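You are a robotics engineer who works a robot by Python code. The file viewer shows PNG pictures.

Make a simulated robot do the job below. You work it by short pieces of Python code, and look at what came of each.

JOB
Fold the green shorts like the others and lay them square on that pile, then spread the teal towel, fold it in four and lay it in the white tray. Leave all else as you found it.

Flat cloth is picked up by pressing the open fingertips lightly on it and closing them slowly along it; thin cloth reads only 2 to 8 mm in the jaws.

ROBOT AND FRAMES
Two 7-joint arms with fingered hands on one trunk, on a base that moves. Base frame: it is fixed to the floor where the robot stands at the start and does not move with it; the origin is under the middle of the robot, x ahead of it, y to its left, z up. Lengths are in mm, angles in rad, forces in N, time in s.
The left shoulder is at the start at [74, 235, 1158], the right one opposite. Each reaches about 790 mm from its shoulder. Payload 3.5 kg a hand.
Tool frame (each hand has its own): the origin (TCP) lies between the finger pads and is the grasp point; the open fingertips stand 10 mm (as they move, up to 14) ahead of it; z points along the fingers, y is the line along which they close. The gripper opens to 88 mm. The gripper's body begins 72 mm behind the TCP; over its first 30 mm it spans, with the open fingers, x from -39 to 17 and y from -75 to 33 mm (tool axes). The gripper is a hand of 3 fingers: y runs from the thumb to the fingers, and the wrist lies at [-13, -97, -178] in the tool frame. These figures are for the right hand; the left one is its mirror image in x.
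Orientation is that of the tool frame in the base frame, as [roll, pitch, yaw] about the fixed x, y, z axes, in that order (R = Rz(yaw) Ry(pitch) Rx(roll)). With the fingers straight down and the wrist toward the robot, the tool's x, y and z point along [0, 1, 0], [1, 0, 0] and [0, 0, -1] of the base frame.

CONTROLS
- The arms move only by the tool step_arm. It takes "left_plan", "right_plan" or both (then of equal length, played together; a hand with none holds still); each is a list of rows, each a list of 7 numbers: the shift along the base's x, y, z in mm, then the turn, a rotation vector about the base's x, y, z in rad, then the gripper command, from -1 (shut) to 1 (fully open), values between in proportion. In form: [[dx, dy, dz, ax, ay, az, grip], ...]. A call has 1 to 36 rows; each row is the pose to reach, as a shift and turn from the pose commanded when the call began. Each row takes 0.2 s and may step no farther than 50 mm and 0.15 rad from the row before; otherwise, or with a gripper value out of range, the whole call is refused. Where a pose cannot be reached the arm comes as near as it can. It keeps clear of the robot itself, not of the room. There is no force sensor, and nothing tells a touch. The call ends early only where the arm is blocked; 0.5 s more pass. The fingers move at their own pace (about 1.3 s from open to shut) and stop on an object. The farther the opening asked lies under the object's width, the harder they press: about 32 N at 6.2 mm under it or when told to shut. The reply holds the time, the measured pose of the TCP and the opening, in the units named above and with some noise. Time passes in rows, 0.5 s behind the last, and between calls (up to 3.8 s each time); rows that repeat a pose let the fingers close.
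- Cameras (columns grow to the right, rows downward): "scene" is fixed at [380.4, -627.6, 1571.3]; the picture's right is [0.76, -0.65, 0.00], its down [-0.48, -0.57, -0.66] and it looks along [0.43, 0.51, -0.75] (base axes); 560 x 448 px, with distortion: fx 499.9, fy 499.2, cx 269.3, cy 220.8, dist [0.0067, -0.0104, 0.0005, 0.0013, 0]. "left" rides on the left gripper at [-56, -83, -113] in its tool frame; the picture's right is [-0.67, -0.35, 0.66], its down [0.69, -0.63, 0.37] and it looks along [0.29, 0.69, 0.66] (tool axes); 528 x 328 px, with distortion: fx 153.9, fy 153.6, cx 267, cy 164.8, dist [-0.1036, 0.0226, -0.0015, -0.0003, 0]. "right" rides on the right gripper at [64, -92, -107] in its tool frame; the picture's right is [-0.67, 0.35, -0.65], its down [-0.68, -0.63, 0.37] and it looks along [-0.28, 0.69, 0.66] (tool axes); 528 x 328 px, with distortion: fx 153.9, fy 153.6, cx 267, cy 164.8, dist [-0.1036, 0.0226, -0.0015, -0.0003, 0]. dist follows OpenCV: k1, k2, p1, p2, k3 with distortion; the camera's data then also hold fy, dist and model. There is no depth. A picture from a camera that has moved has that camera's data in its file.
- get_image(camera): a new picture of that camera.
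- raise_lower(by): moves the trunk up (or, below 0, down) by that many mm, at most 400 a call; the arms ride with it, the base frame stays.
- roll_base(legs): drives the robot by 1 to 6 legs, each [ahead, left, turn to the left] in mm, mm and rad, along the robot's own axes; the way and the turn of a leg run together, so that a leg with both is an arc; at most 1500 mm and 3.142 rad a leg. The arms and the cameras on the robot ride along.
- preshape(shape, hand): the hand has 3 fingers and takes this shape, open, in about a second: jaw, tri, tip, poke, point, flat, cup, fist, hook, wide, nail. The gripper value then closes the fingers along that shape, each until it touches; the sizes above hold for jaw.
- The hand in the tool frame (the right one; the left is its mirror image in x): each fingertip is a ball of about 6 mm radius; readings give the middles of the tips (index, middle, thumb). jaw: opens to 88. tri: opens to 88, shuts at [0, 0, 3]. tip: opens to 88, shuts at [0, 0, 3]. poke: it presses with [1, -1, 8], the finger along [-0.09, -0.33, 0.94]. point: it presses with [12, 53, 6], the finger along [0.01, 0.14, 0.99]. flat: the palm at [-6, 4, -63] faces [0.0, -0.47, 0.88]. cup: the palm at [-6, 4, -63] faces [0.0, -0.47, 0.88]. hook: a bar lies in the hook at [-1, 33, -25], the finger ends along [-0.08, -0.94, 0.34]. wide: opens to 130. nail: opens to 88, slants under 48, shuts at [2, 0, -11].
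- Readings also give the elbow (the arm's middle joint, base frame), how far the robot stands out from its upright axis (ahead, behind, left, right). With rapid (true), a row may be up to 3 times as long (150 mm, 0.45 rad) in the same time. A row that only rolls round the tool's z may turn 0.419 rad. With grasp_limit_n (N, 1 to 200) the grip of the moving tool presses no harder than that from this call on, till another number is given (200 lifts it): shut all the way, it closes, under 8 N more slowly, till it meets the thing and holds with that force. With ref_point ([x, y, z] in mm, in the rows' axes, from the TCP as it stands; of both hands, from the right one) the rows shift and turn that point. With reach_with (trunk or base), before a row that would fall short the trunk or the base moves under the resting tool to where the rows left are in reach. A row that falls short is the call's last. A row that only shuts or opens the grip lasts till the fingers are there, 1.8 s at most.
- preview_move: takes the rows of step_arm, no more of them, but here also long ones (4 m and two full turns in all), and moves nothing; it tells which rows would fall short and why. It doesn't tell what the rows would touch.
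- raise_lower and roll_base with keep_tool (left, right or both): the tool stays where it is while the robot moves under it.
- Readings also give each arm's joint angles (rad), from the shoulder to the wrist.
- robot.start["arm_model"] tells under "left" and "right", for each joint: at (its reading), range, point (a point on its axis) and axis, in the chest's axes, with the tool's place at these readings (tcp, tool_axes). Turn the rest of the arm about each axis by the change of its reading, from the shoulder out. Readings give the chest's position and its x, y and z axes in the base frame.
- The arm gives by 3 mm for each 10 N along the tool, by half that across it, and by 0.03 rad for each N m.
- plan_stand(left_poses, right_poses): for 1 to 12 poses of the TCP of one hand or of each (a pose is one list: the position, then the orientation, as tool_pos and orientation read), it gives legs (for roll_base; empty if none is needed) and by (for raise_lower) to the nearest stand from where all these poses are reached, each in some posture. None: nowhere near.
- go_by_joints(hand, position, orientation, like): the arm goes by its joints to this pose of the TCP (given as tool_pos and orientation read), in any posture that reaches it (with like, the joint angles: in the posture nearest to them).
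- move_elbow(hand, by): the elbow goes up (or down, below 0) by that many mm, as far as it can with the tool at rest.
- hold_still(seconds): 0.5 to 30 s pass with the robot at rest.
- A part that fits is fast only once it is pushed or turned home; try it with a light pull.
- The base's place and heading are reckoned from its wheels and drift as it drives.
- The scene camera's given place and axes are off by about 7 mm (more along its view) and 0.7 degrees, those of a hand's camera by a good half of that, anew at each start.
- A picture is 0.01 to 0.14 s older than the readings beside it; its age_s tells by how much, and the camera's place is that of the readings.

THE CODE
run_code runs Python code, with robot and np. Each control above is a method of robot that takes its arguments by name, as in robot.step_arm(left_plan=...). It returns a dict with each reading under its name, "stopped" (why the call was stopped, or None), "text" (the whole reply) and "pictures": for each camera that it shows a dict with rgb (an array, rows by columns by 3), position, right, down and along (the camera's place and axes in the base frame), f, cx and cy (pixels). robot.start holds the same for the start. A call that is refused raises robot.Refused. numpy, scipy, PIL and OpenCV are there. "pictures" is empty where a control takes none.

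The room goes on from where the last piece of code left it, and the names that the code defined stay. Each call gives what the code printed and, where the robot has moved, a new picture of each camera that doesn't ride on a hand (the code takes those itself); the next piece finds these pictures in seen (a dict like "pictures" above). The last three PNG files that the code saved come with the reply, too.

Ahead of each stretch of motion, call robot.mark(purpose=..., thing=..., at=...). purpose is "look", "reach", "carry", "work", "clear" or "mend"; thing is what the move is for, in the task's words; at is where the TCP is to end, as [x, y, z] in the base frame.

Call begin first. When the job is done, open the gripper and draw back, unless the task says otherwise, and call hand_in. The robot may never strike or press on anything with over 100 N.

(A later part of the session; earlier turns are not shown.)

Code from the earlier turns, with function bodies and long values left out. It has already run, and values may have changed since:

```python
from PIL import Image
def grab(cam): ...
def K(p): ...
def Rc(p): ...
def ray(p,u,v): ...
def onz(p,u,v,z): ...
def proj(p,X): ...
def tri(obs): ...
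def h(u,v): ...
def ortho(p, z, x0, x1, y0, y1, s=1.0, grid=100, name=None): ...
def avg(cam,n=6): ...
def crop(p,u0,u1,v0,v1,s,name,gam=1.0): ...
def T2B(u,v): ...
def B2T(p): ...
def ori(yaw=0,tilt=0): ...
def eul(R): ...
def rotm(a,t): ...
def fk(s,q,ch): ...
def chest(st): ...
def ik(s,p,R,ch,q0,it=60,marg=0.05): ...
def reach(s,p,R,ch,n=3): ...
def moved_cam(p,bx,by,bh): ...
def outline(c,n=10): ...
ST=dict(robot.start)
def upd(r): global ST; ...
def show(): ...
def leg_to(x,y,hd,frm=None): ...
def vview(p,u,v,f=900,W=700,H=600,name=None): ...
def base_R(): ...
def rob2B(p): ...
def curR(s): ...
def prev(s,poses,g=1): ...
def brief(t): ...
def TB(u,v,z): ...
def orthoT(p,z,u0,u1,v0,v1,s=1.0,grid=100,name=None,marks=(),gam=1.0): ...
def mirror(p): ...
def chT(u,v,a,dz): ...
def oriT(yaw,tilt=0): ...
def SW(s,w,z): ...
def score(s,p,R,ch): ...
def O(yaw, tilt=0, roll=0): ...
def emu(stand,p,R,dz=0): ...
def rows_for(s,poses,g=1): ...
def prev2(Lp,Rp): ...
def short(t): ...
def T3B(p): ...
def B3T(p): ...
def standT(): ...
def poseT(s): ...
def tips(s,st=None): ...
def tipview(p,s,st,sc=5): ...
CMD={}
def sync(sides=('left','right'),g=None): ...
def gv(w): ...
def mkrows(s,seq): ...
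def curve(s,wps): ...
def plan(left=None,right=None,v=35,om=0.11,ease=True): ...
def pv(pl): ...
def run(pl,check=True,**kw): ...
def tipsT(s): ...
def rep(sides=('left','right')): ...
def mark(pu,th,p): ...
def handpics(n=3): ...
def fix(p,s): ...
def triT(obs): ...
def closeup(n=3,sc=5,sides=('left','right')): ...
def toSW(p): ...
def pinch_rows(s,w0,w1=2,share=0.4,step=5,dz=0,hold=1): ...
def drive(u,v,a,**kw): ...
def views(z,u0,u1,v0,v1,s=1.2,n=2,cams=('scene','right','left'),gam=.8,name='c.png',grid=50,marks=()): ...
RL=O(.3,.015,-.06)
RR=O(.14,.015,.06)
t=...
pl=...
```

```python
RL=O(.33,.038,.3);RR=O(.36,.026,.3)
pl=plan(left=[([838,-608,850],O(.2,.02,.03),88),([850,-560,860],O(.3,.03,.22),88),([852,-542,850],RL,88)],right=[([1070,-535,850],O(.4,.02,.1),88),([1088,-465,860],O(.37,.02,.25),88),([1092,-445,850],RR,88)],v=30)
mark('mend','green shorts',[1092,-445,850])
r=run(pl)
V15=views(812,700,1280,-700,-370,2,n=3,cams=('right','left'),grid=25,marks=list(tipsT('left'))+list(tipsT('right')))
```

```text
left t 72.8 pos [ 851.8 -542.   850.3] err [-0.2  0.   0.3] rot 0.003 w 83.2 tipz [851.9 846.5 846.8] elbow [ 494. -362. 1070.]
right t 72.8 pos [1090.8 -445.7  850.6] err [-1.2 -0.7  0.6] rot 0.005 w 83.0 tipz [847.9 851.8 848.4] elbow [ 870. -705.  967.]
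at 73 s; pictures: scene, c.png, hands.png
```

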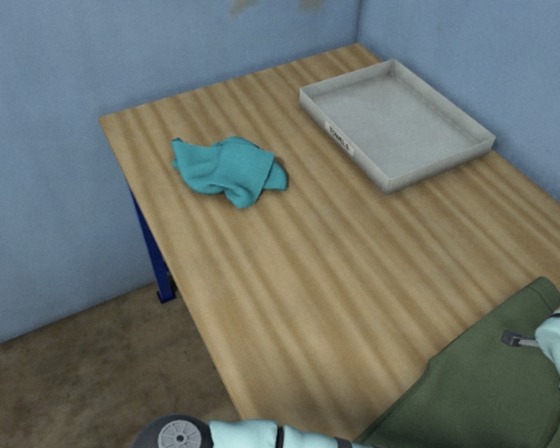

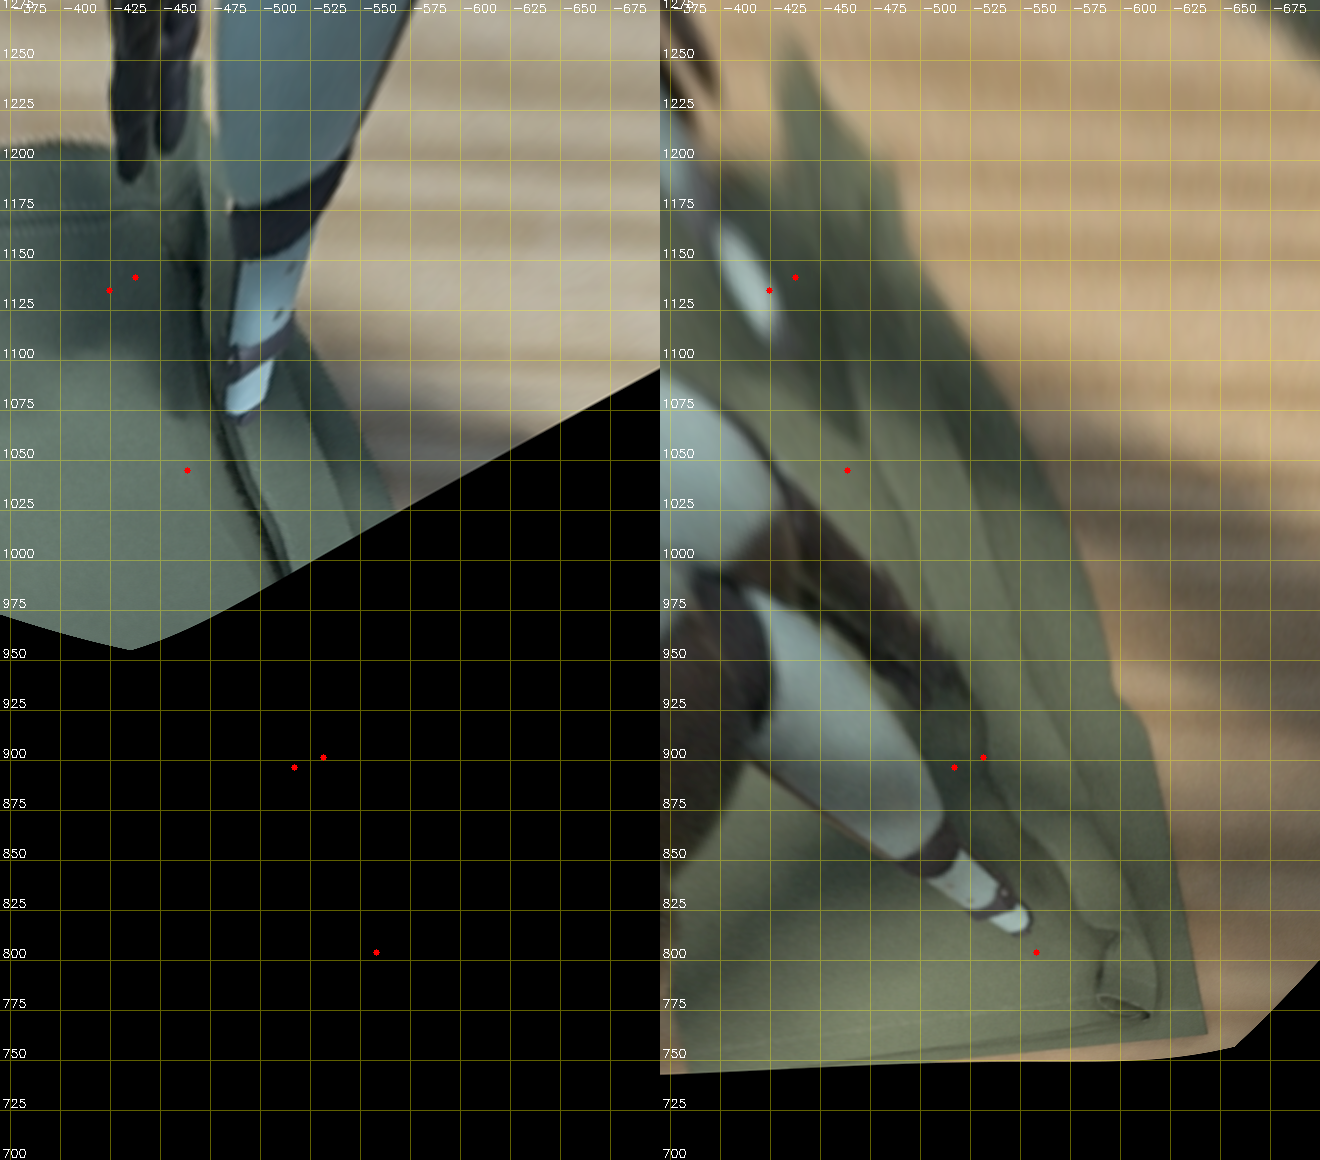

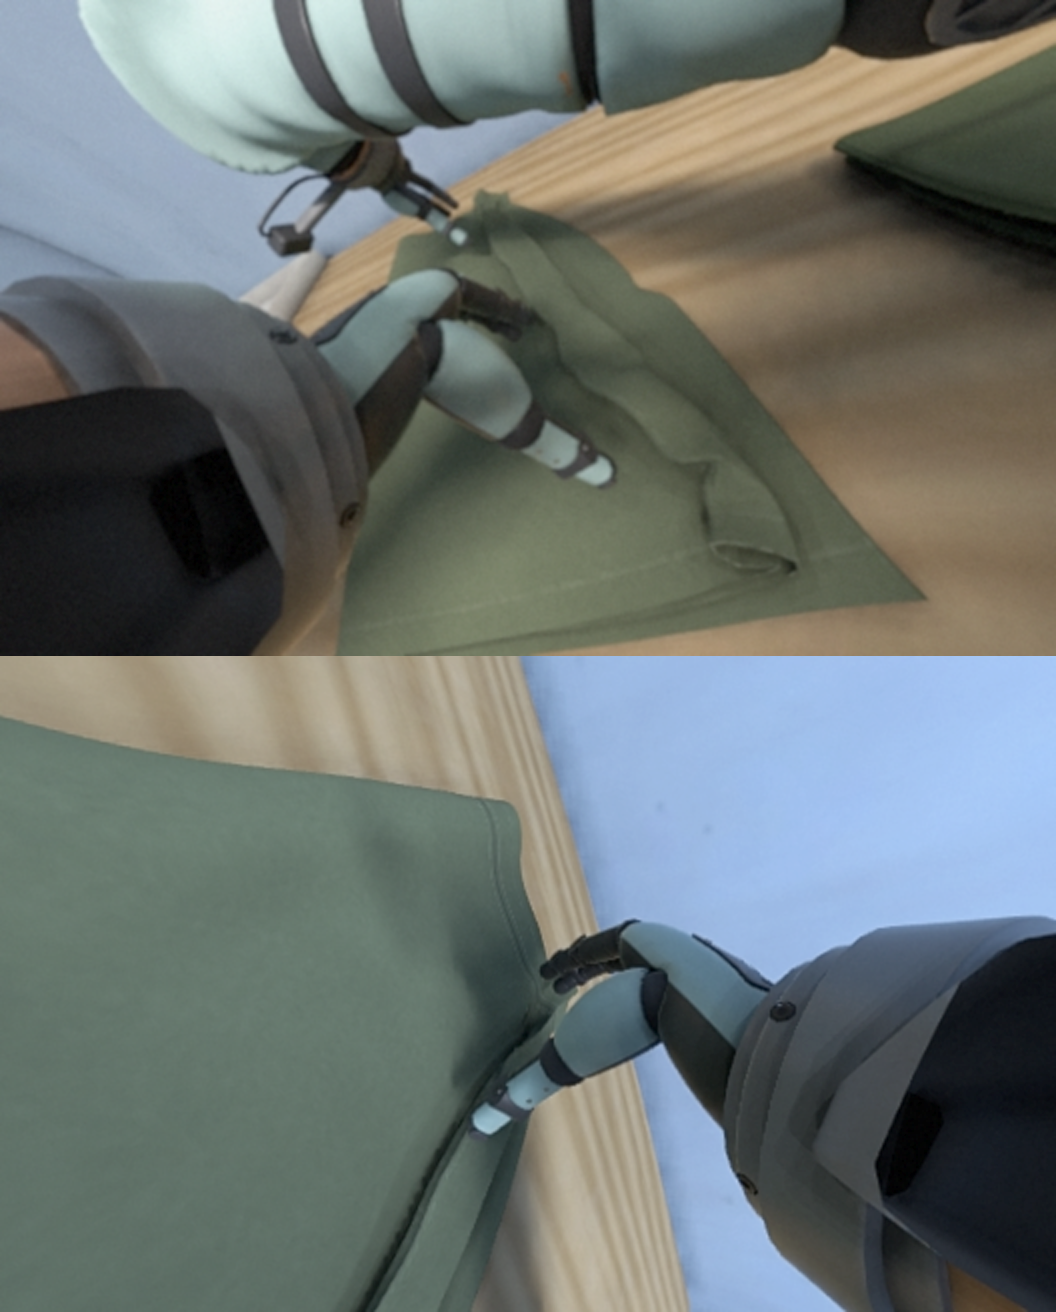

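```python
RL=O(.36,.038,.3);RR=O(.33,.026,.3)
pl=plan(left=[([852,-541,826],RL,88),([852,-546,816.3],RL,88)],right=[([1093,-446,826],RR,88),([1093,-450,815.3],RR,88)],v=14)
p2l=[(np.array([852-10*t,-546-94*t,816.3-1.0*t]),O(.36-.14*t,.038,.3),88) for t in np.linspace(.1,1,10)]
p2r=[(np.array([1093+6*t,-450-92*t,815.3-1.0*t]),O(.33+.2*t,.026,.3),88) for t in np.linspace(.1,1,10)]
pl['left']+=p2l;pl['right']+=p2r
mark('mend','green shorts',[1099,-542,814])
r=run(pl)
V16=views(812,700,1280,-700,-370,2,n=2,cams=('right','left'),grid=25)
```

```text
left t 76.5 pos [ 842.3 -639.6  814.8] err [ 0.3  0.4 -0.5] rot 0.005 w 85.8 tipz [816.8 810.6 811.9] elbow [ 516. -412. 1037.]
right t 76.5 pos [1097.6 -543.1  815.3] err [-1.4 -1.1  1. ] rot 0.006 w 83.0 tipz [812.6 816.5 813.1] elbow [ 879. -821.  936.]
at 77 s; pictures: scene, c.png, hands.png
```

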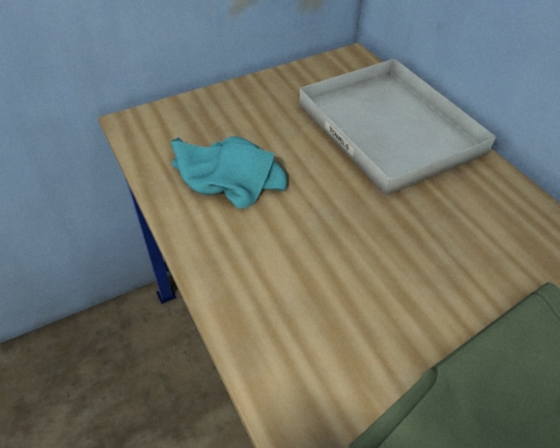

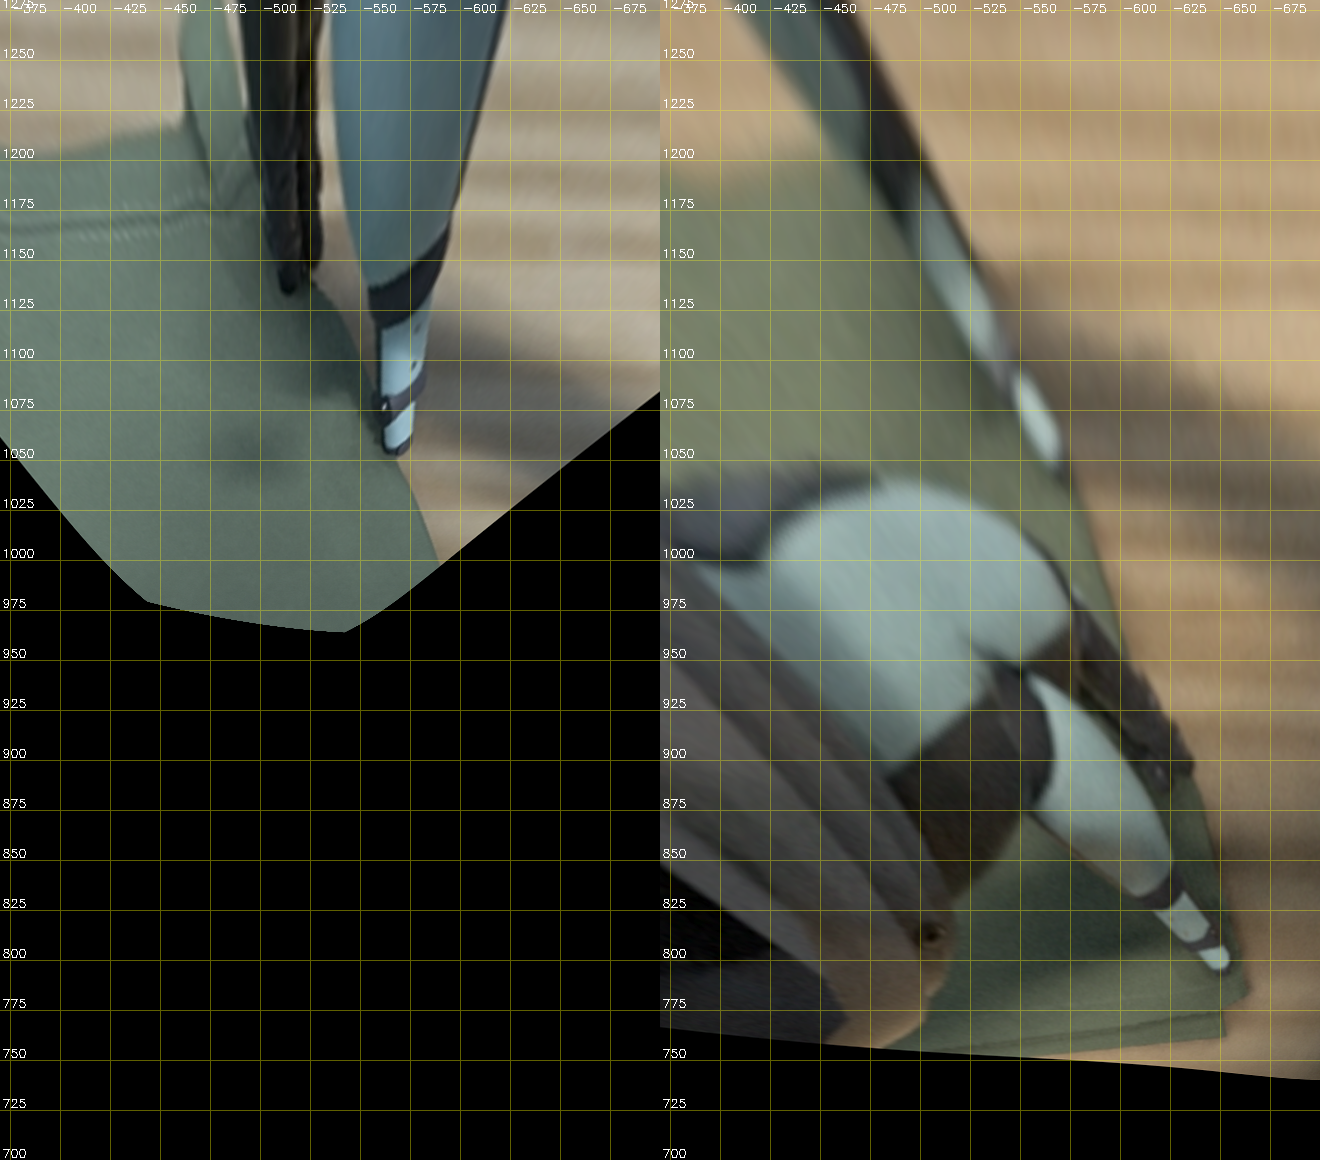

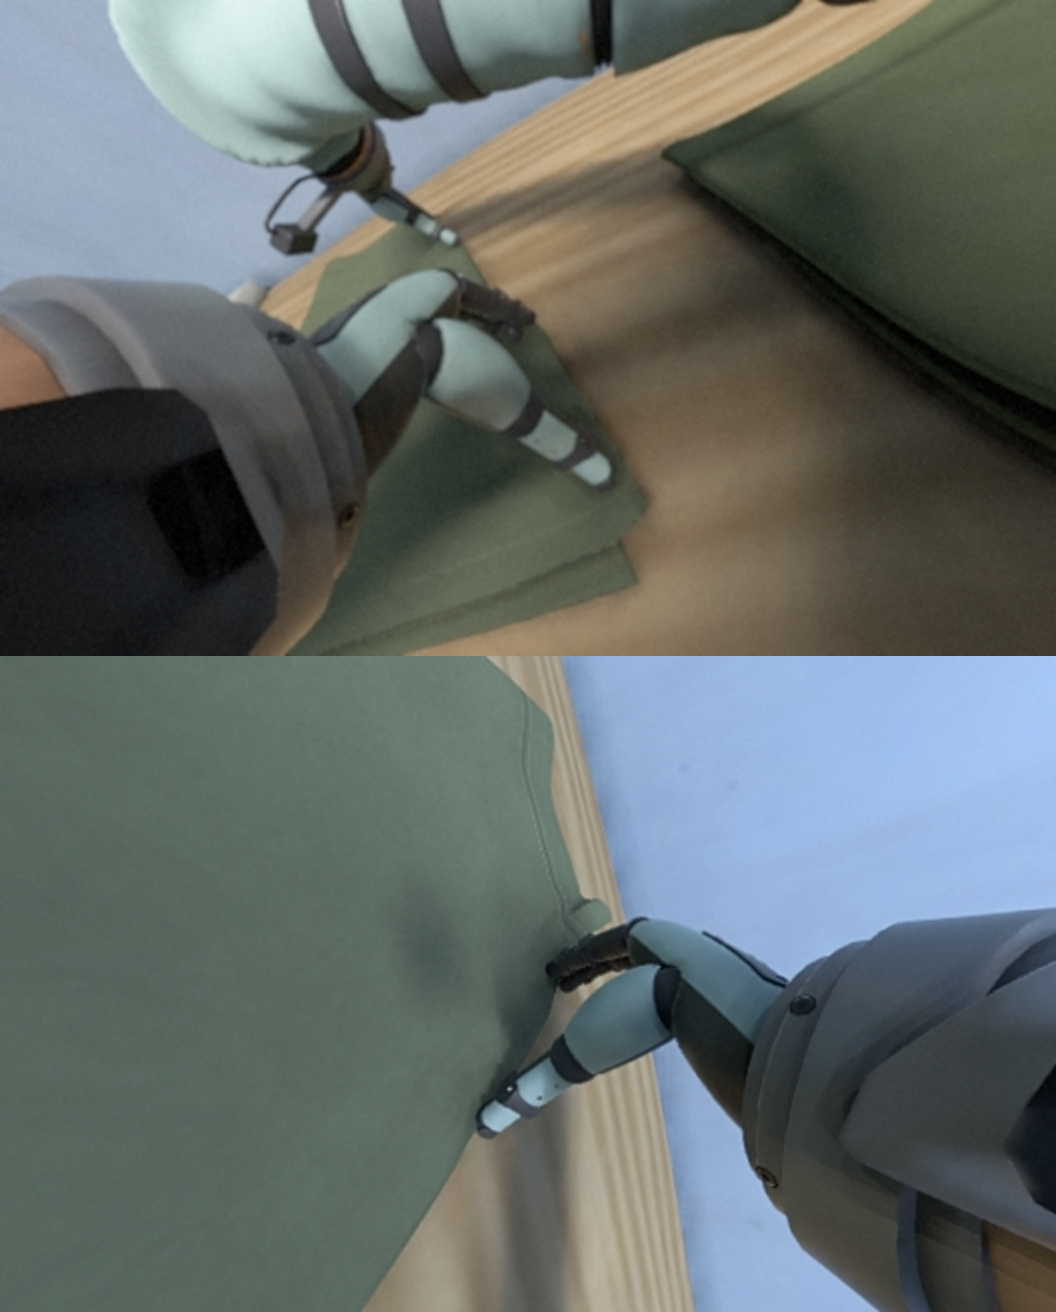

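```python
pl=plan(left=[([842,-640,840],O(.22,.03,.27),88),([850,-600,930],O(.25,0,.1),70)],right=[([1099,-544,842],O(.52,.02,.28),88),([1120,-545,900],O(.45,0,.15),70)],v=35)
mark('clear','green shorts',[1120,-545,900])
r=run(pl)
V17=views(810,700,1280,-700,-250,1.3,n=3,grid=50)
crop(V17['right'],210,300,90,180,9,'b.png',.7);
```

```text
left t 78.0 pos [ 850.8 -599.8  929.7] err [ 0.8  0.2 -0.3] rot 0.006 w 72.6 tipz [926.2 925.5 926.3] elbow [ 540. -402. 1157.]
right t 78.0 pos [1118.9 -546.1  900.6] err [-1.1 -1.1  0.6] rot 0.005 w 69.3 tipz [896.2 898.5 898.3] elbow [ 901. -808.  961.]
at 78 s; pictures: scene, c.png, hands.png, b.png
```

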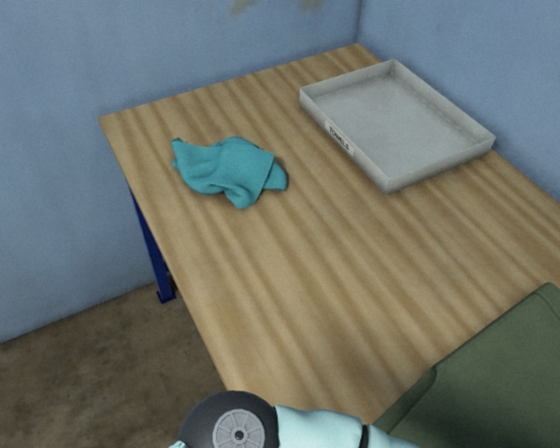

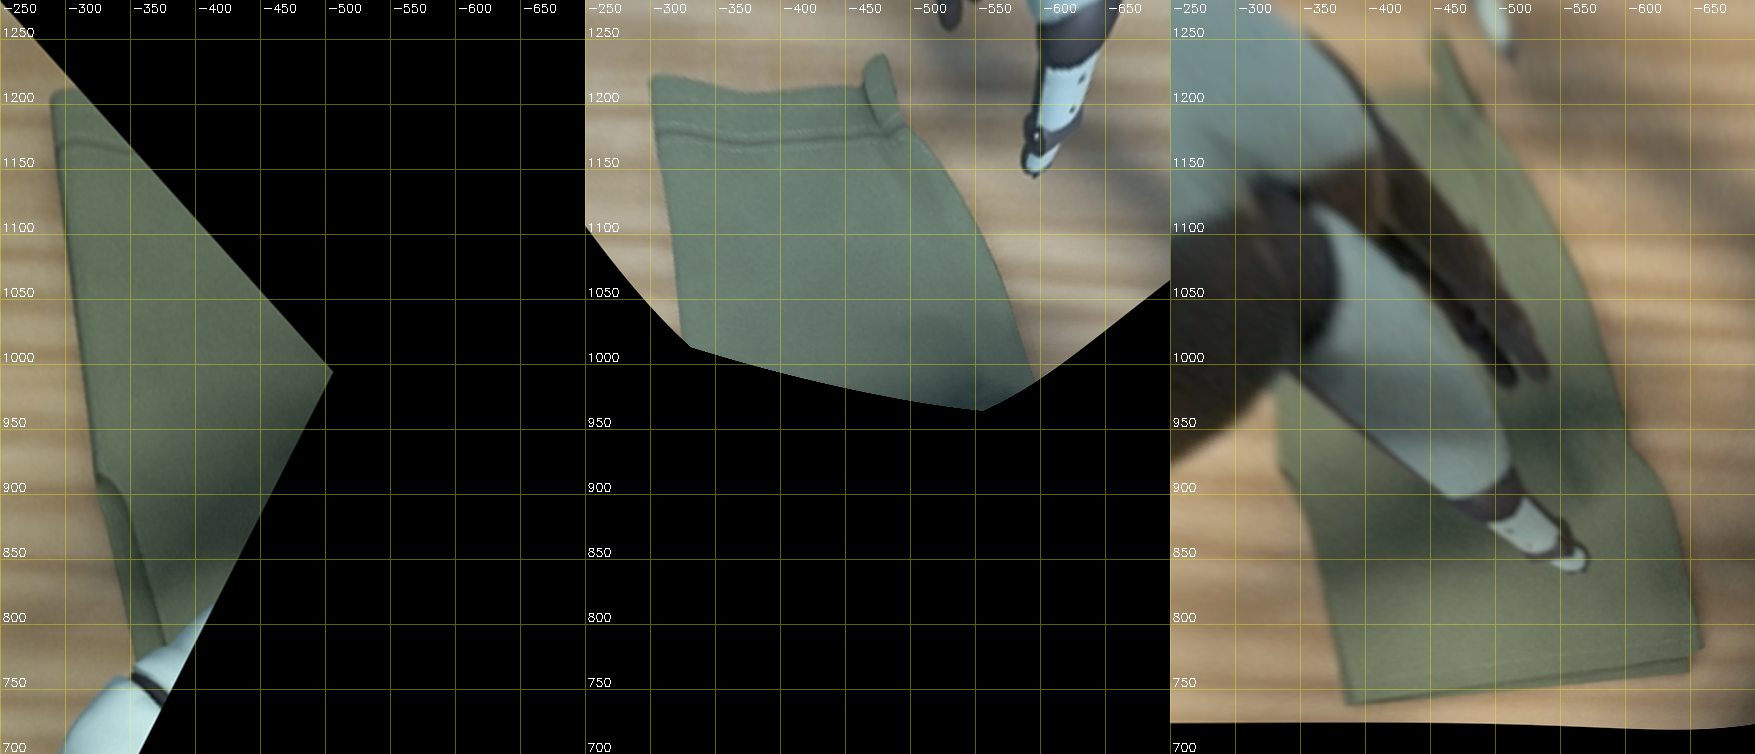

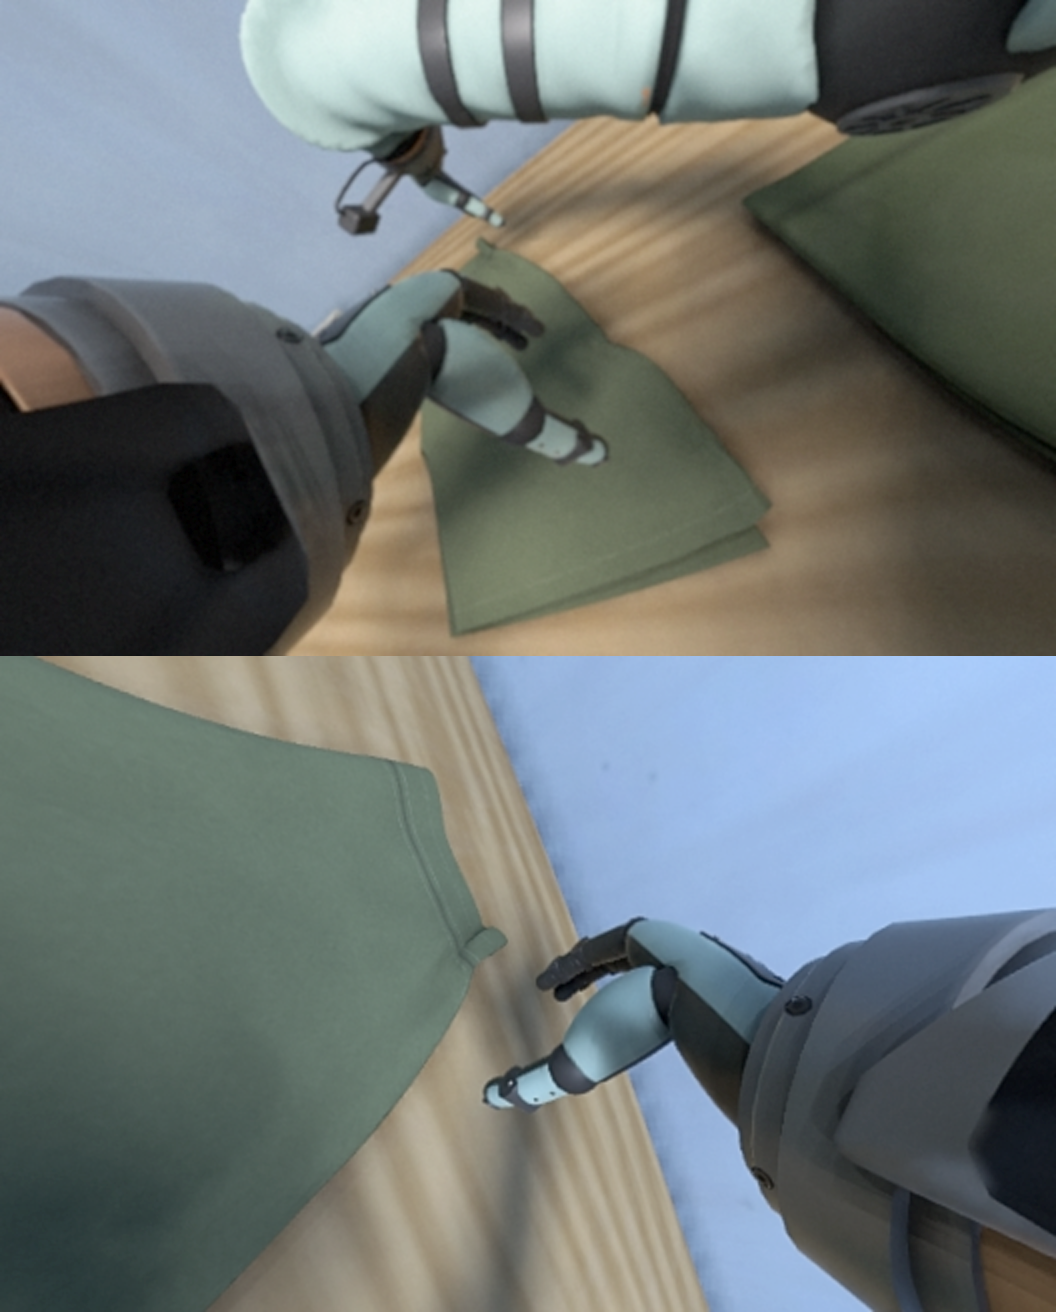

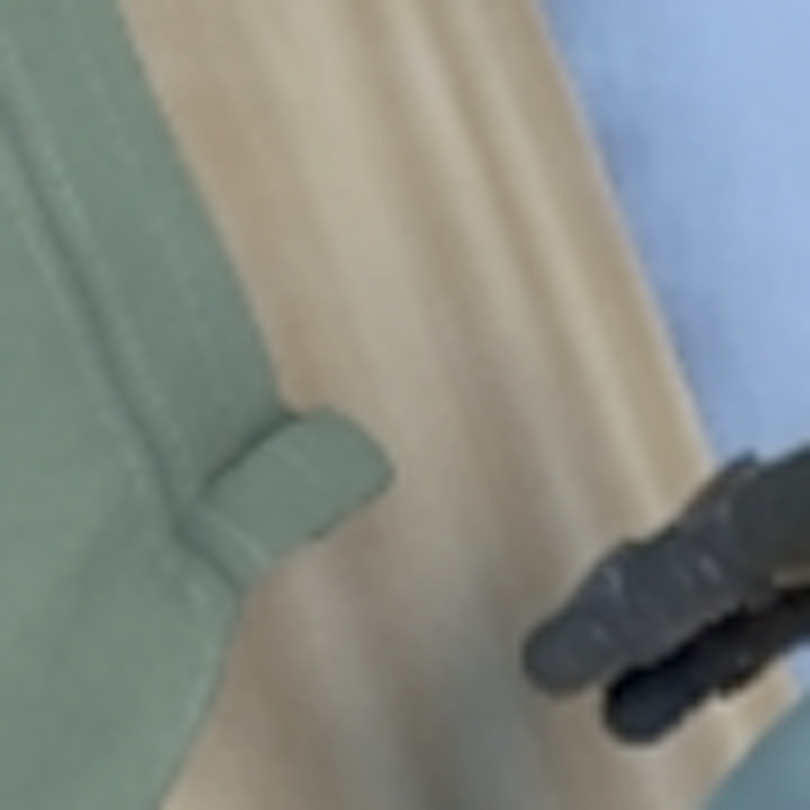

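```python
A=(335,-590,.1)
print(short(prev2([emu(A,[900,-450,930],O(.1)),emu(A,[940,-358,812],O(.1)),emu(A,[940,-358,1120],O(.1))],[emu(A,[980,-700,930],O(.1)),emu(A,[965,-570,812],O(.1)),emu(A,[965,-570,1120],O(.1))])))
for B in[(335,-820,.03),(335,-880,.03),(310,-880,.03),(350,-880,.03)]:
    print(B,short(prev2([emu(B,[950,-600,1000],O(.03)),emu(B,[1040,-783,1100],O(.03)),emu(B,[900,-787,980],O(.03,.4)),emu(B,[770,-791,845],O(.03,.7)),emu(B,[700,-793,870],O(.03,.7))],[emu(B,[950,-950,1000],O(.03)),emu(B,[1046,-996,1100],O(.03)),emu(B,[906,-1000,980],O(.03,.4)),emu(B,[776,-1004,845],O(.03,.7)),emu(B,[706,-1006,870],O(.03,.7))])))
```

```text
ok
(335, -820, 0.03) ok
(335, -880, 0.03) ok
(310, -880, 0.03) ok
(350, -880, 0.03) ok
at 78 s; pictures: scene
```

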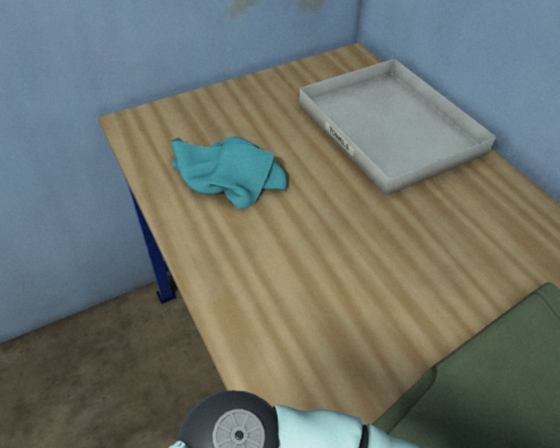

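```python
mark('reach','green shorts',[965,-570,860])
r=drive(335,-590,.1)
V18={c:fix(avg(c,3),c) for c in('left','right')}
print(CMD)
pl=plan(left=[([830,-520,930],O(-.25,0,.03),76),([938,-360,865],O(.11,.02,-.04),80)],right=[([950,-780,915],O(-.15,0,.08),76),([963,-570,865],O(.11,.02,.04),80)],v=45,om=.12)
r=run(pl)
V19=views(810,700,1280,-700,-250,1.3,n=3,grid=50,marks=list(tipsT('left'))+list(tipsT('right')))
a=orthoT(V18['right'],820,650,1100,-1150,-680,1.5,50);b=orthoT(V18['left'],820,650,1100,-1150,-680,1.5,50);Image.fromarray(np.hstack([a,b])).save('b.png')
```

```text
stand [ 3.23345e+02 -5.83962e+02  1.18000e-01] t 80.5
{'left': [array([ 720.43963763, -796.4287969 ,  929.4       ]), Rotation.from_matrix(array([[ 5.56660165e-01,  8.28855857e-01, -5.59234213e-02],
                            [ 8.24598751e-01, -5.59461903e-01, -8.39004110e-02],
                            [-1.00828371e-01,  5.89633294e-04, -9.94903660e-01]])), 70.0], 'right': [array([ 939.42325219, -960.11592699,  900.5       ]), Rotation.from_matrix(array([[ 0.37218336,  0.92629374, -0.0588171 ],
                            [ 0.91637056, -0.37678546, -0.13526904],
                            [-0.14746029, -0.00355337, -0.98906159]])), 70.0]}
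left t 84.3 pos [ 938.  -360.1  865.8] err [ 0.  -0.1  0.8] rot 0.007 w 78.7 tipz [863.  862.9 863.6] elbow [ 631. -186. 1141.]
right t 84.3 pos [ 963.1 -570.4  864.9] err [ 0.1 -0.4 -0.1] rot 0.004 w 78.6 tipz [862.8 863.9 862.1] elbow [ 666. -786.  967.]
at 84 s; pictures: scene, c.png, hands.png, b.png
```

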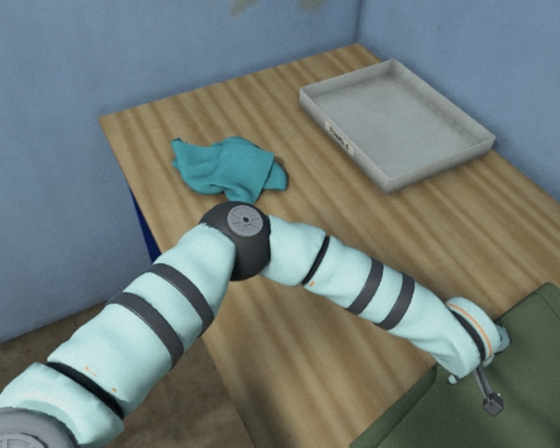

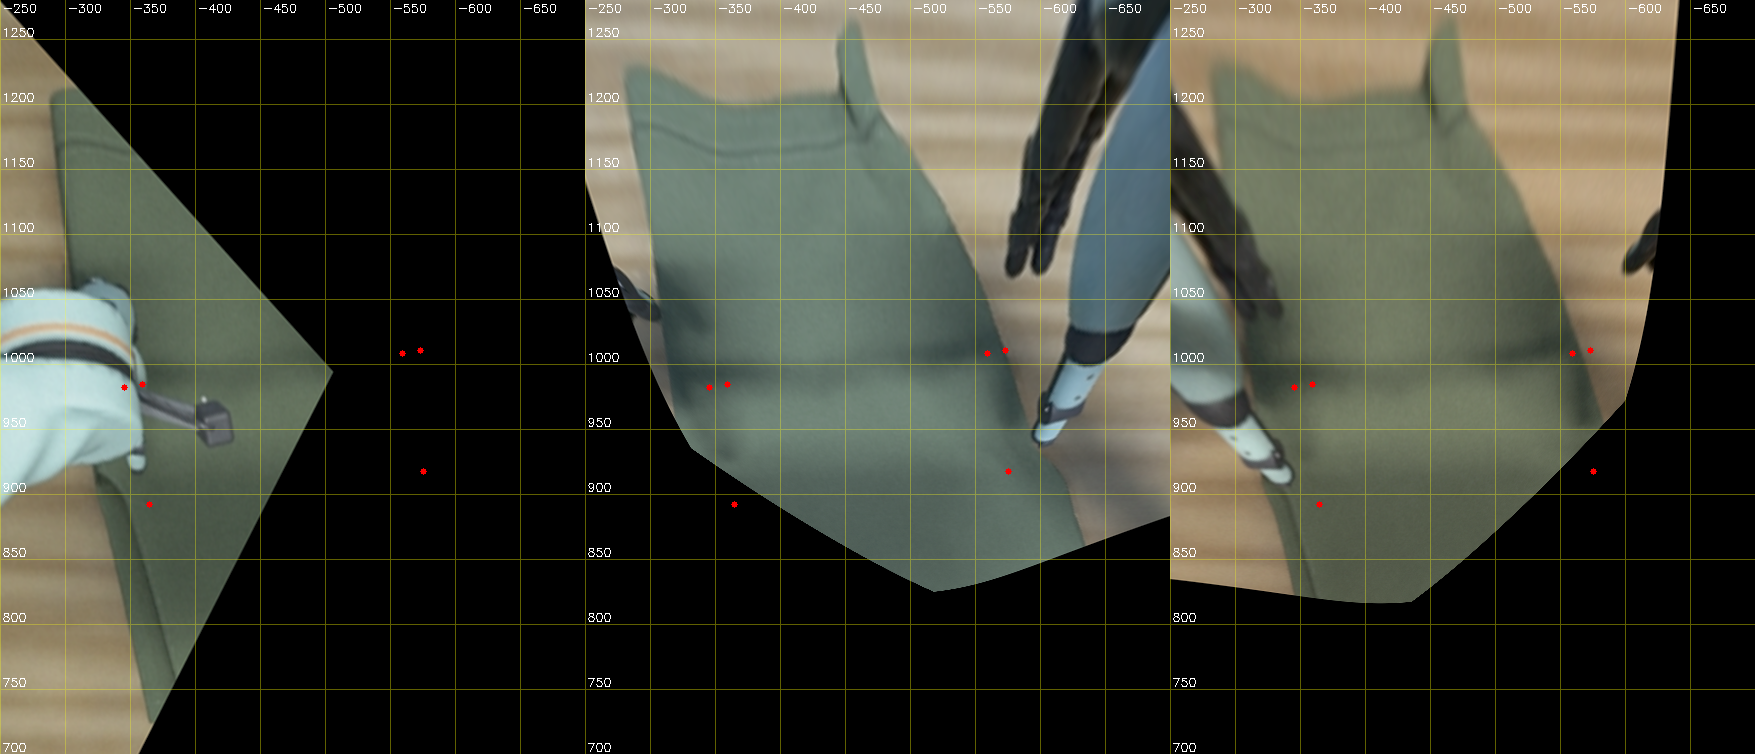

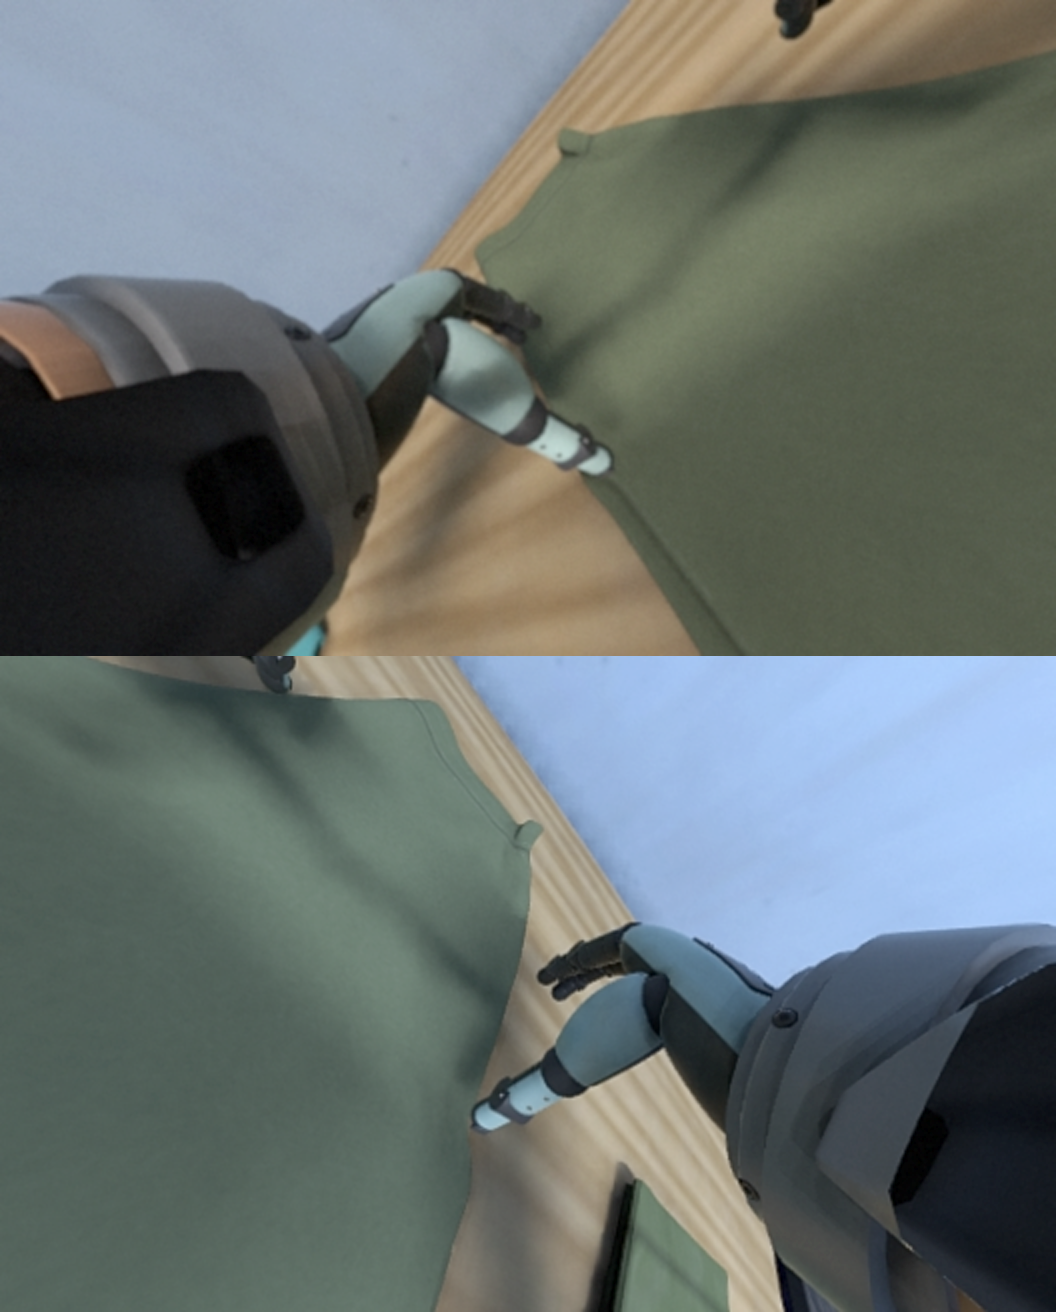

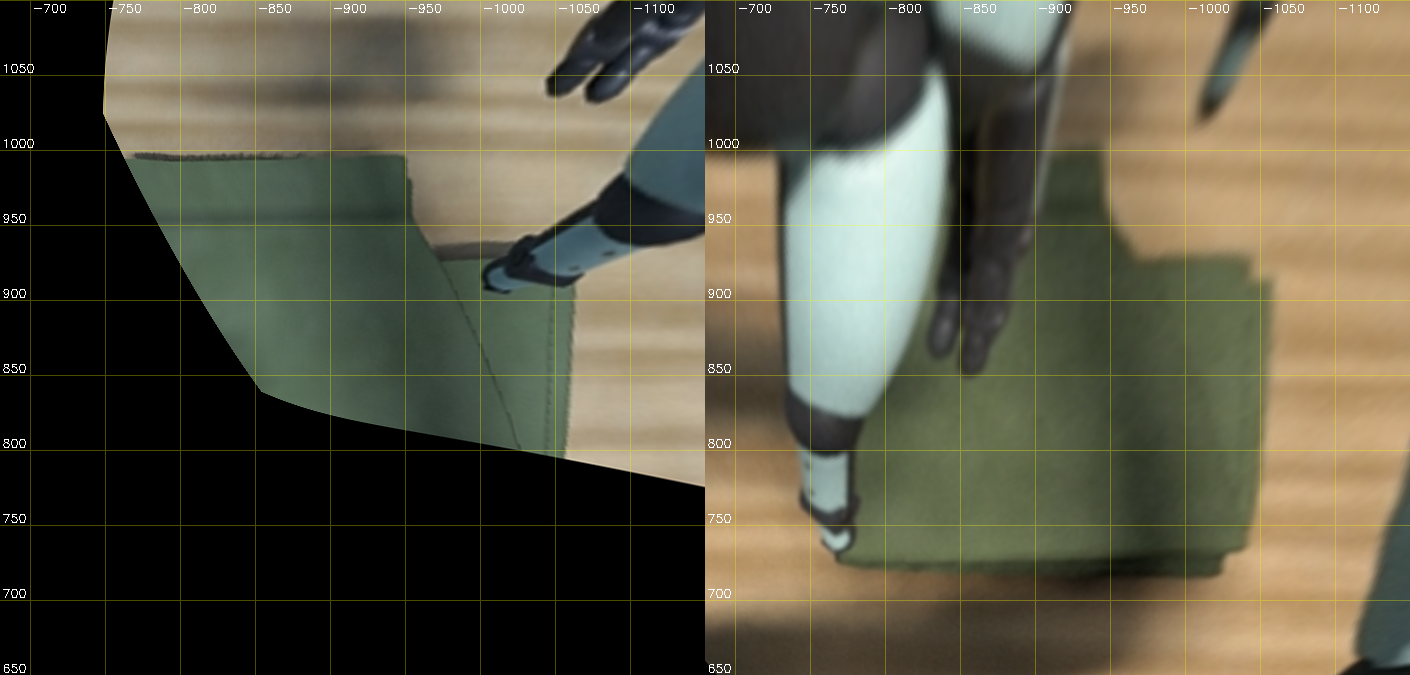

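```python
RL=O(.11,.012,-.05);RR=O(.11,.012,.05)
PL=np.array([934,-358,0.]);PR=np.array([955,-550,0.])
pl=plan(left=[(PL+[0,0,828],RL,78)],right=[(PR+[0,0,828],RR,78)],v=20)
for z in(819,814,811.5):
    pl['left'].append((PL+[0,0,z],RL,78));pl['right'].append((PR+[0,0,z],RR,78))
mark('reach','green shorts',PR+[0,0,811])
r=run(pl)
print(ST['left_fingertips'],ST['right_fingertips'])
closeup(1);
```

```text
left t 86.1 pos [ 933.8 -357.9  813.4] err [-0.2  0.1  1.9] rot 0.006 w 77.8 tipz [811.  810.4 811.4] elbow [ 632. -194. 1109.]
right t 86.1 pos [ 954.6 -550.   813. ] err [-0.4  0.   1.5] rot 0.005 w 77.4 tipz [810.2 811.7 810.5] elbow [ 661. -777.  962.]
[[-4.4, 45.2, 2.7], [9.2, 44.9, 3.9], [-0.3, -46.3, 1.5]] [[5.3, 44.9, 3.2], [-8.6, 46.4, 2.4], [0.0, -46.4, 1.8]]
at 86 s; pictures: scene, close.png
```

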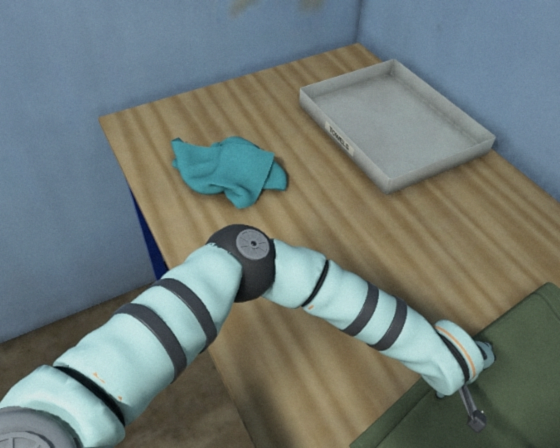

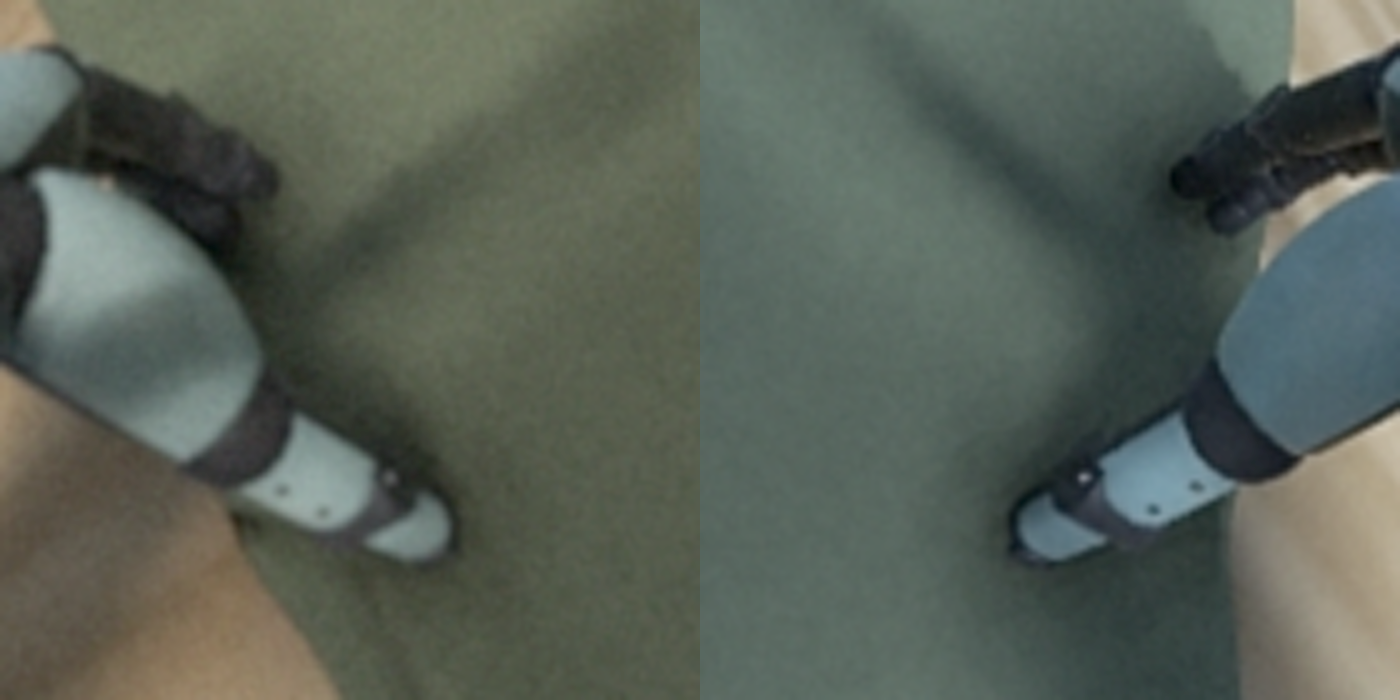

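```python
pl={}
for s in('left','right'):
    q=pinch_rows(s,78,2,share=0,step=6)
    pl[s]=[(p+[0,0,-1.3],R,w) for p,R,w in q]
r=run(pl,check=False,grasp_limit_n=13)
print(ST['left_fingertips'],ST['right_fingertips'])
closeup(1);handpics(1);
```

```text
left t 90.9 pos [ 933.9 -358.5  813.1] err [-0.1 -0.5  2.9] rot 0.006 w 15.8 tipz [811.5 810.6 813.5] elbow [ 632. -195. 1108.]
right t 90.9 pos [ 955.5 -549.4  813.6] err [0.5 0.6 3.4] rot 0.01 w 14.6 tipz [811.4 810.9 811.7] elbow [ 661. -777.  962.]
[[-4.7, 11.9, 1.6], [9.0, 12.8, 3.1], [-0.5, -8.7, -0.5]] [[5.0, 11.0, 2.2], [-10.0, 13.1, 3.4], [1.3, -7.1, 1.7]]
at 91 s; pictures: scene, close.png, hands.png
```

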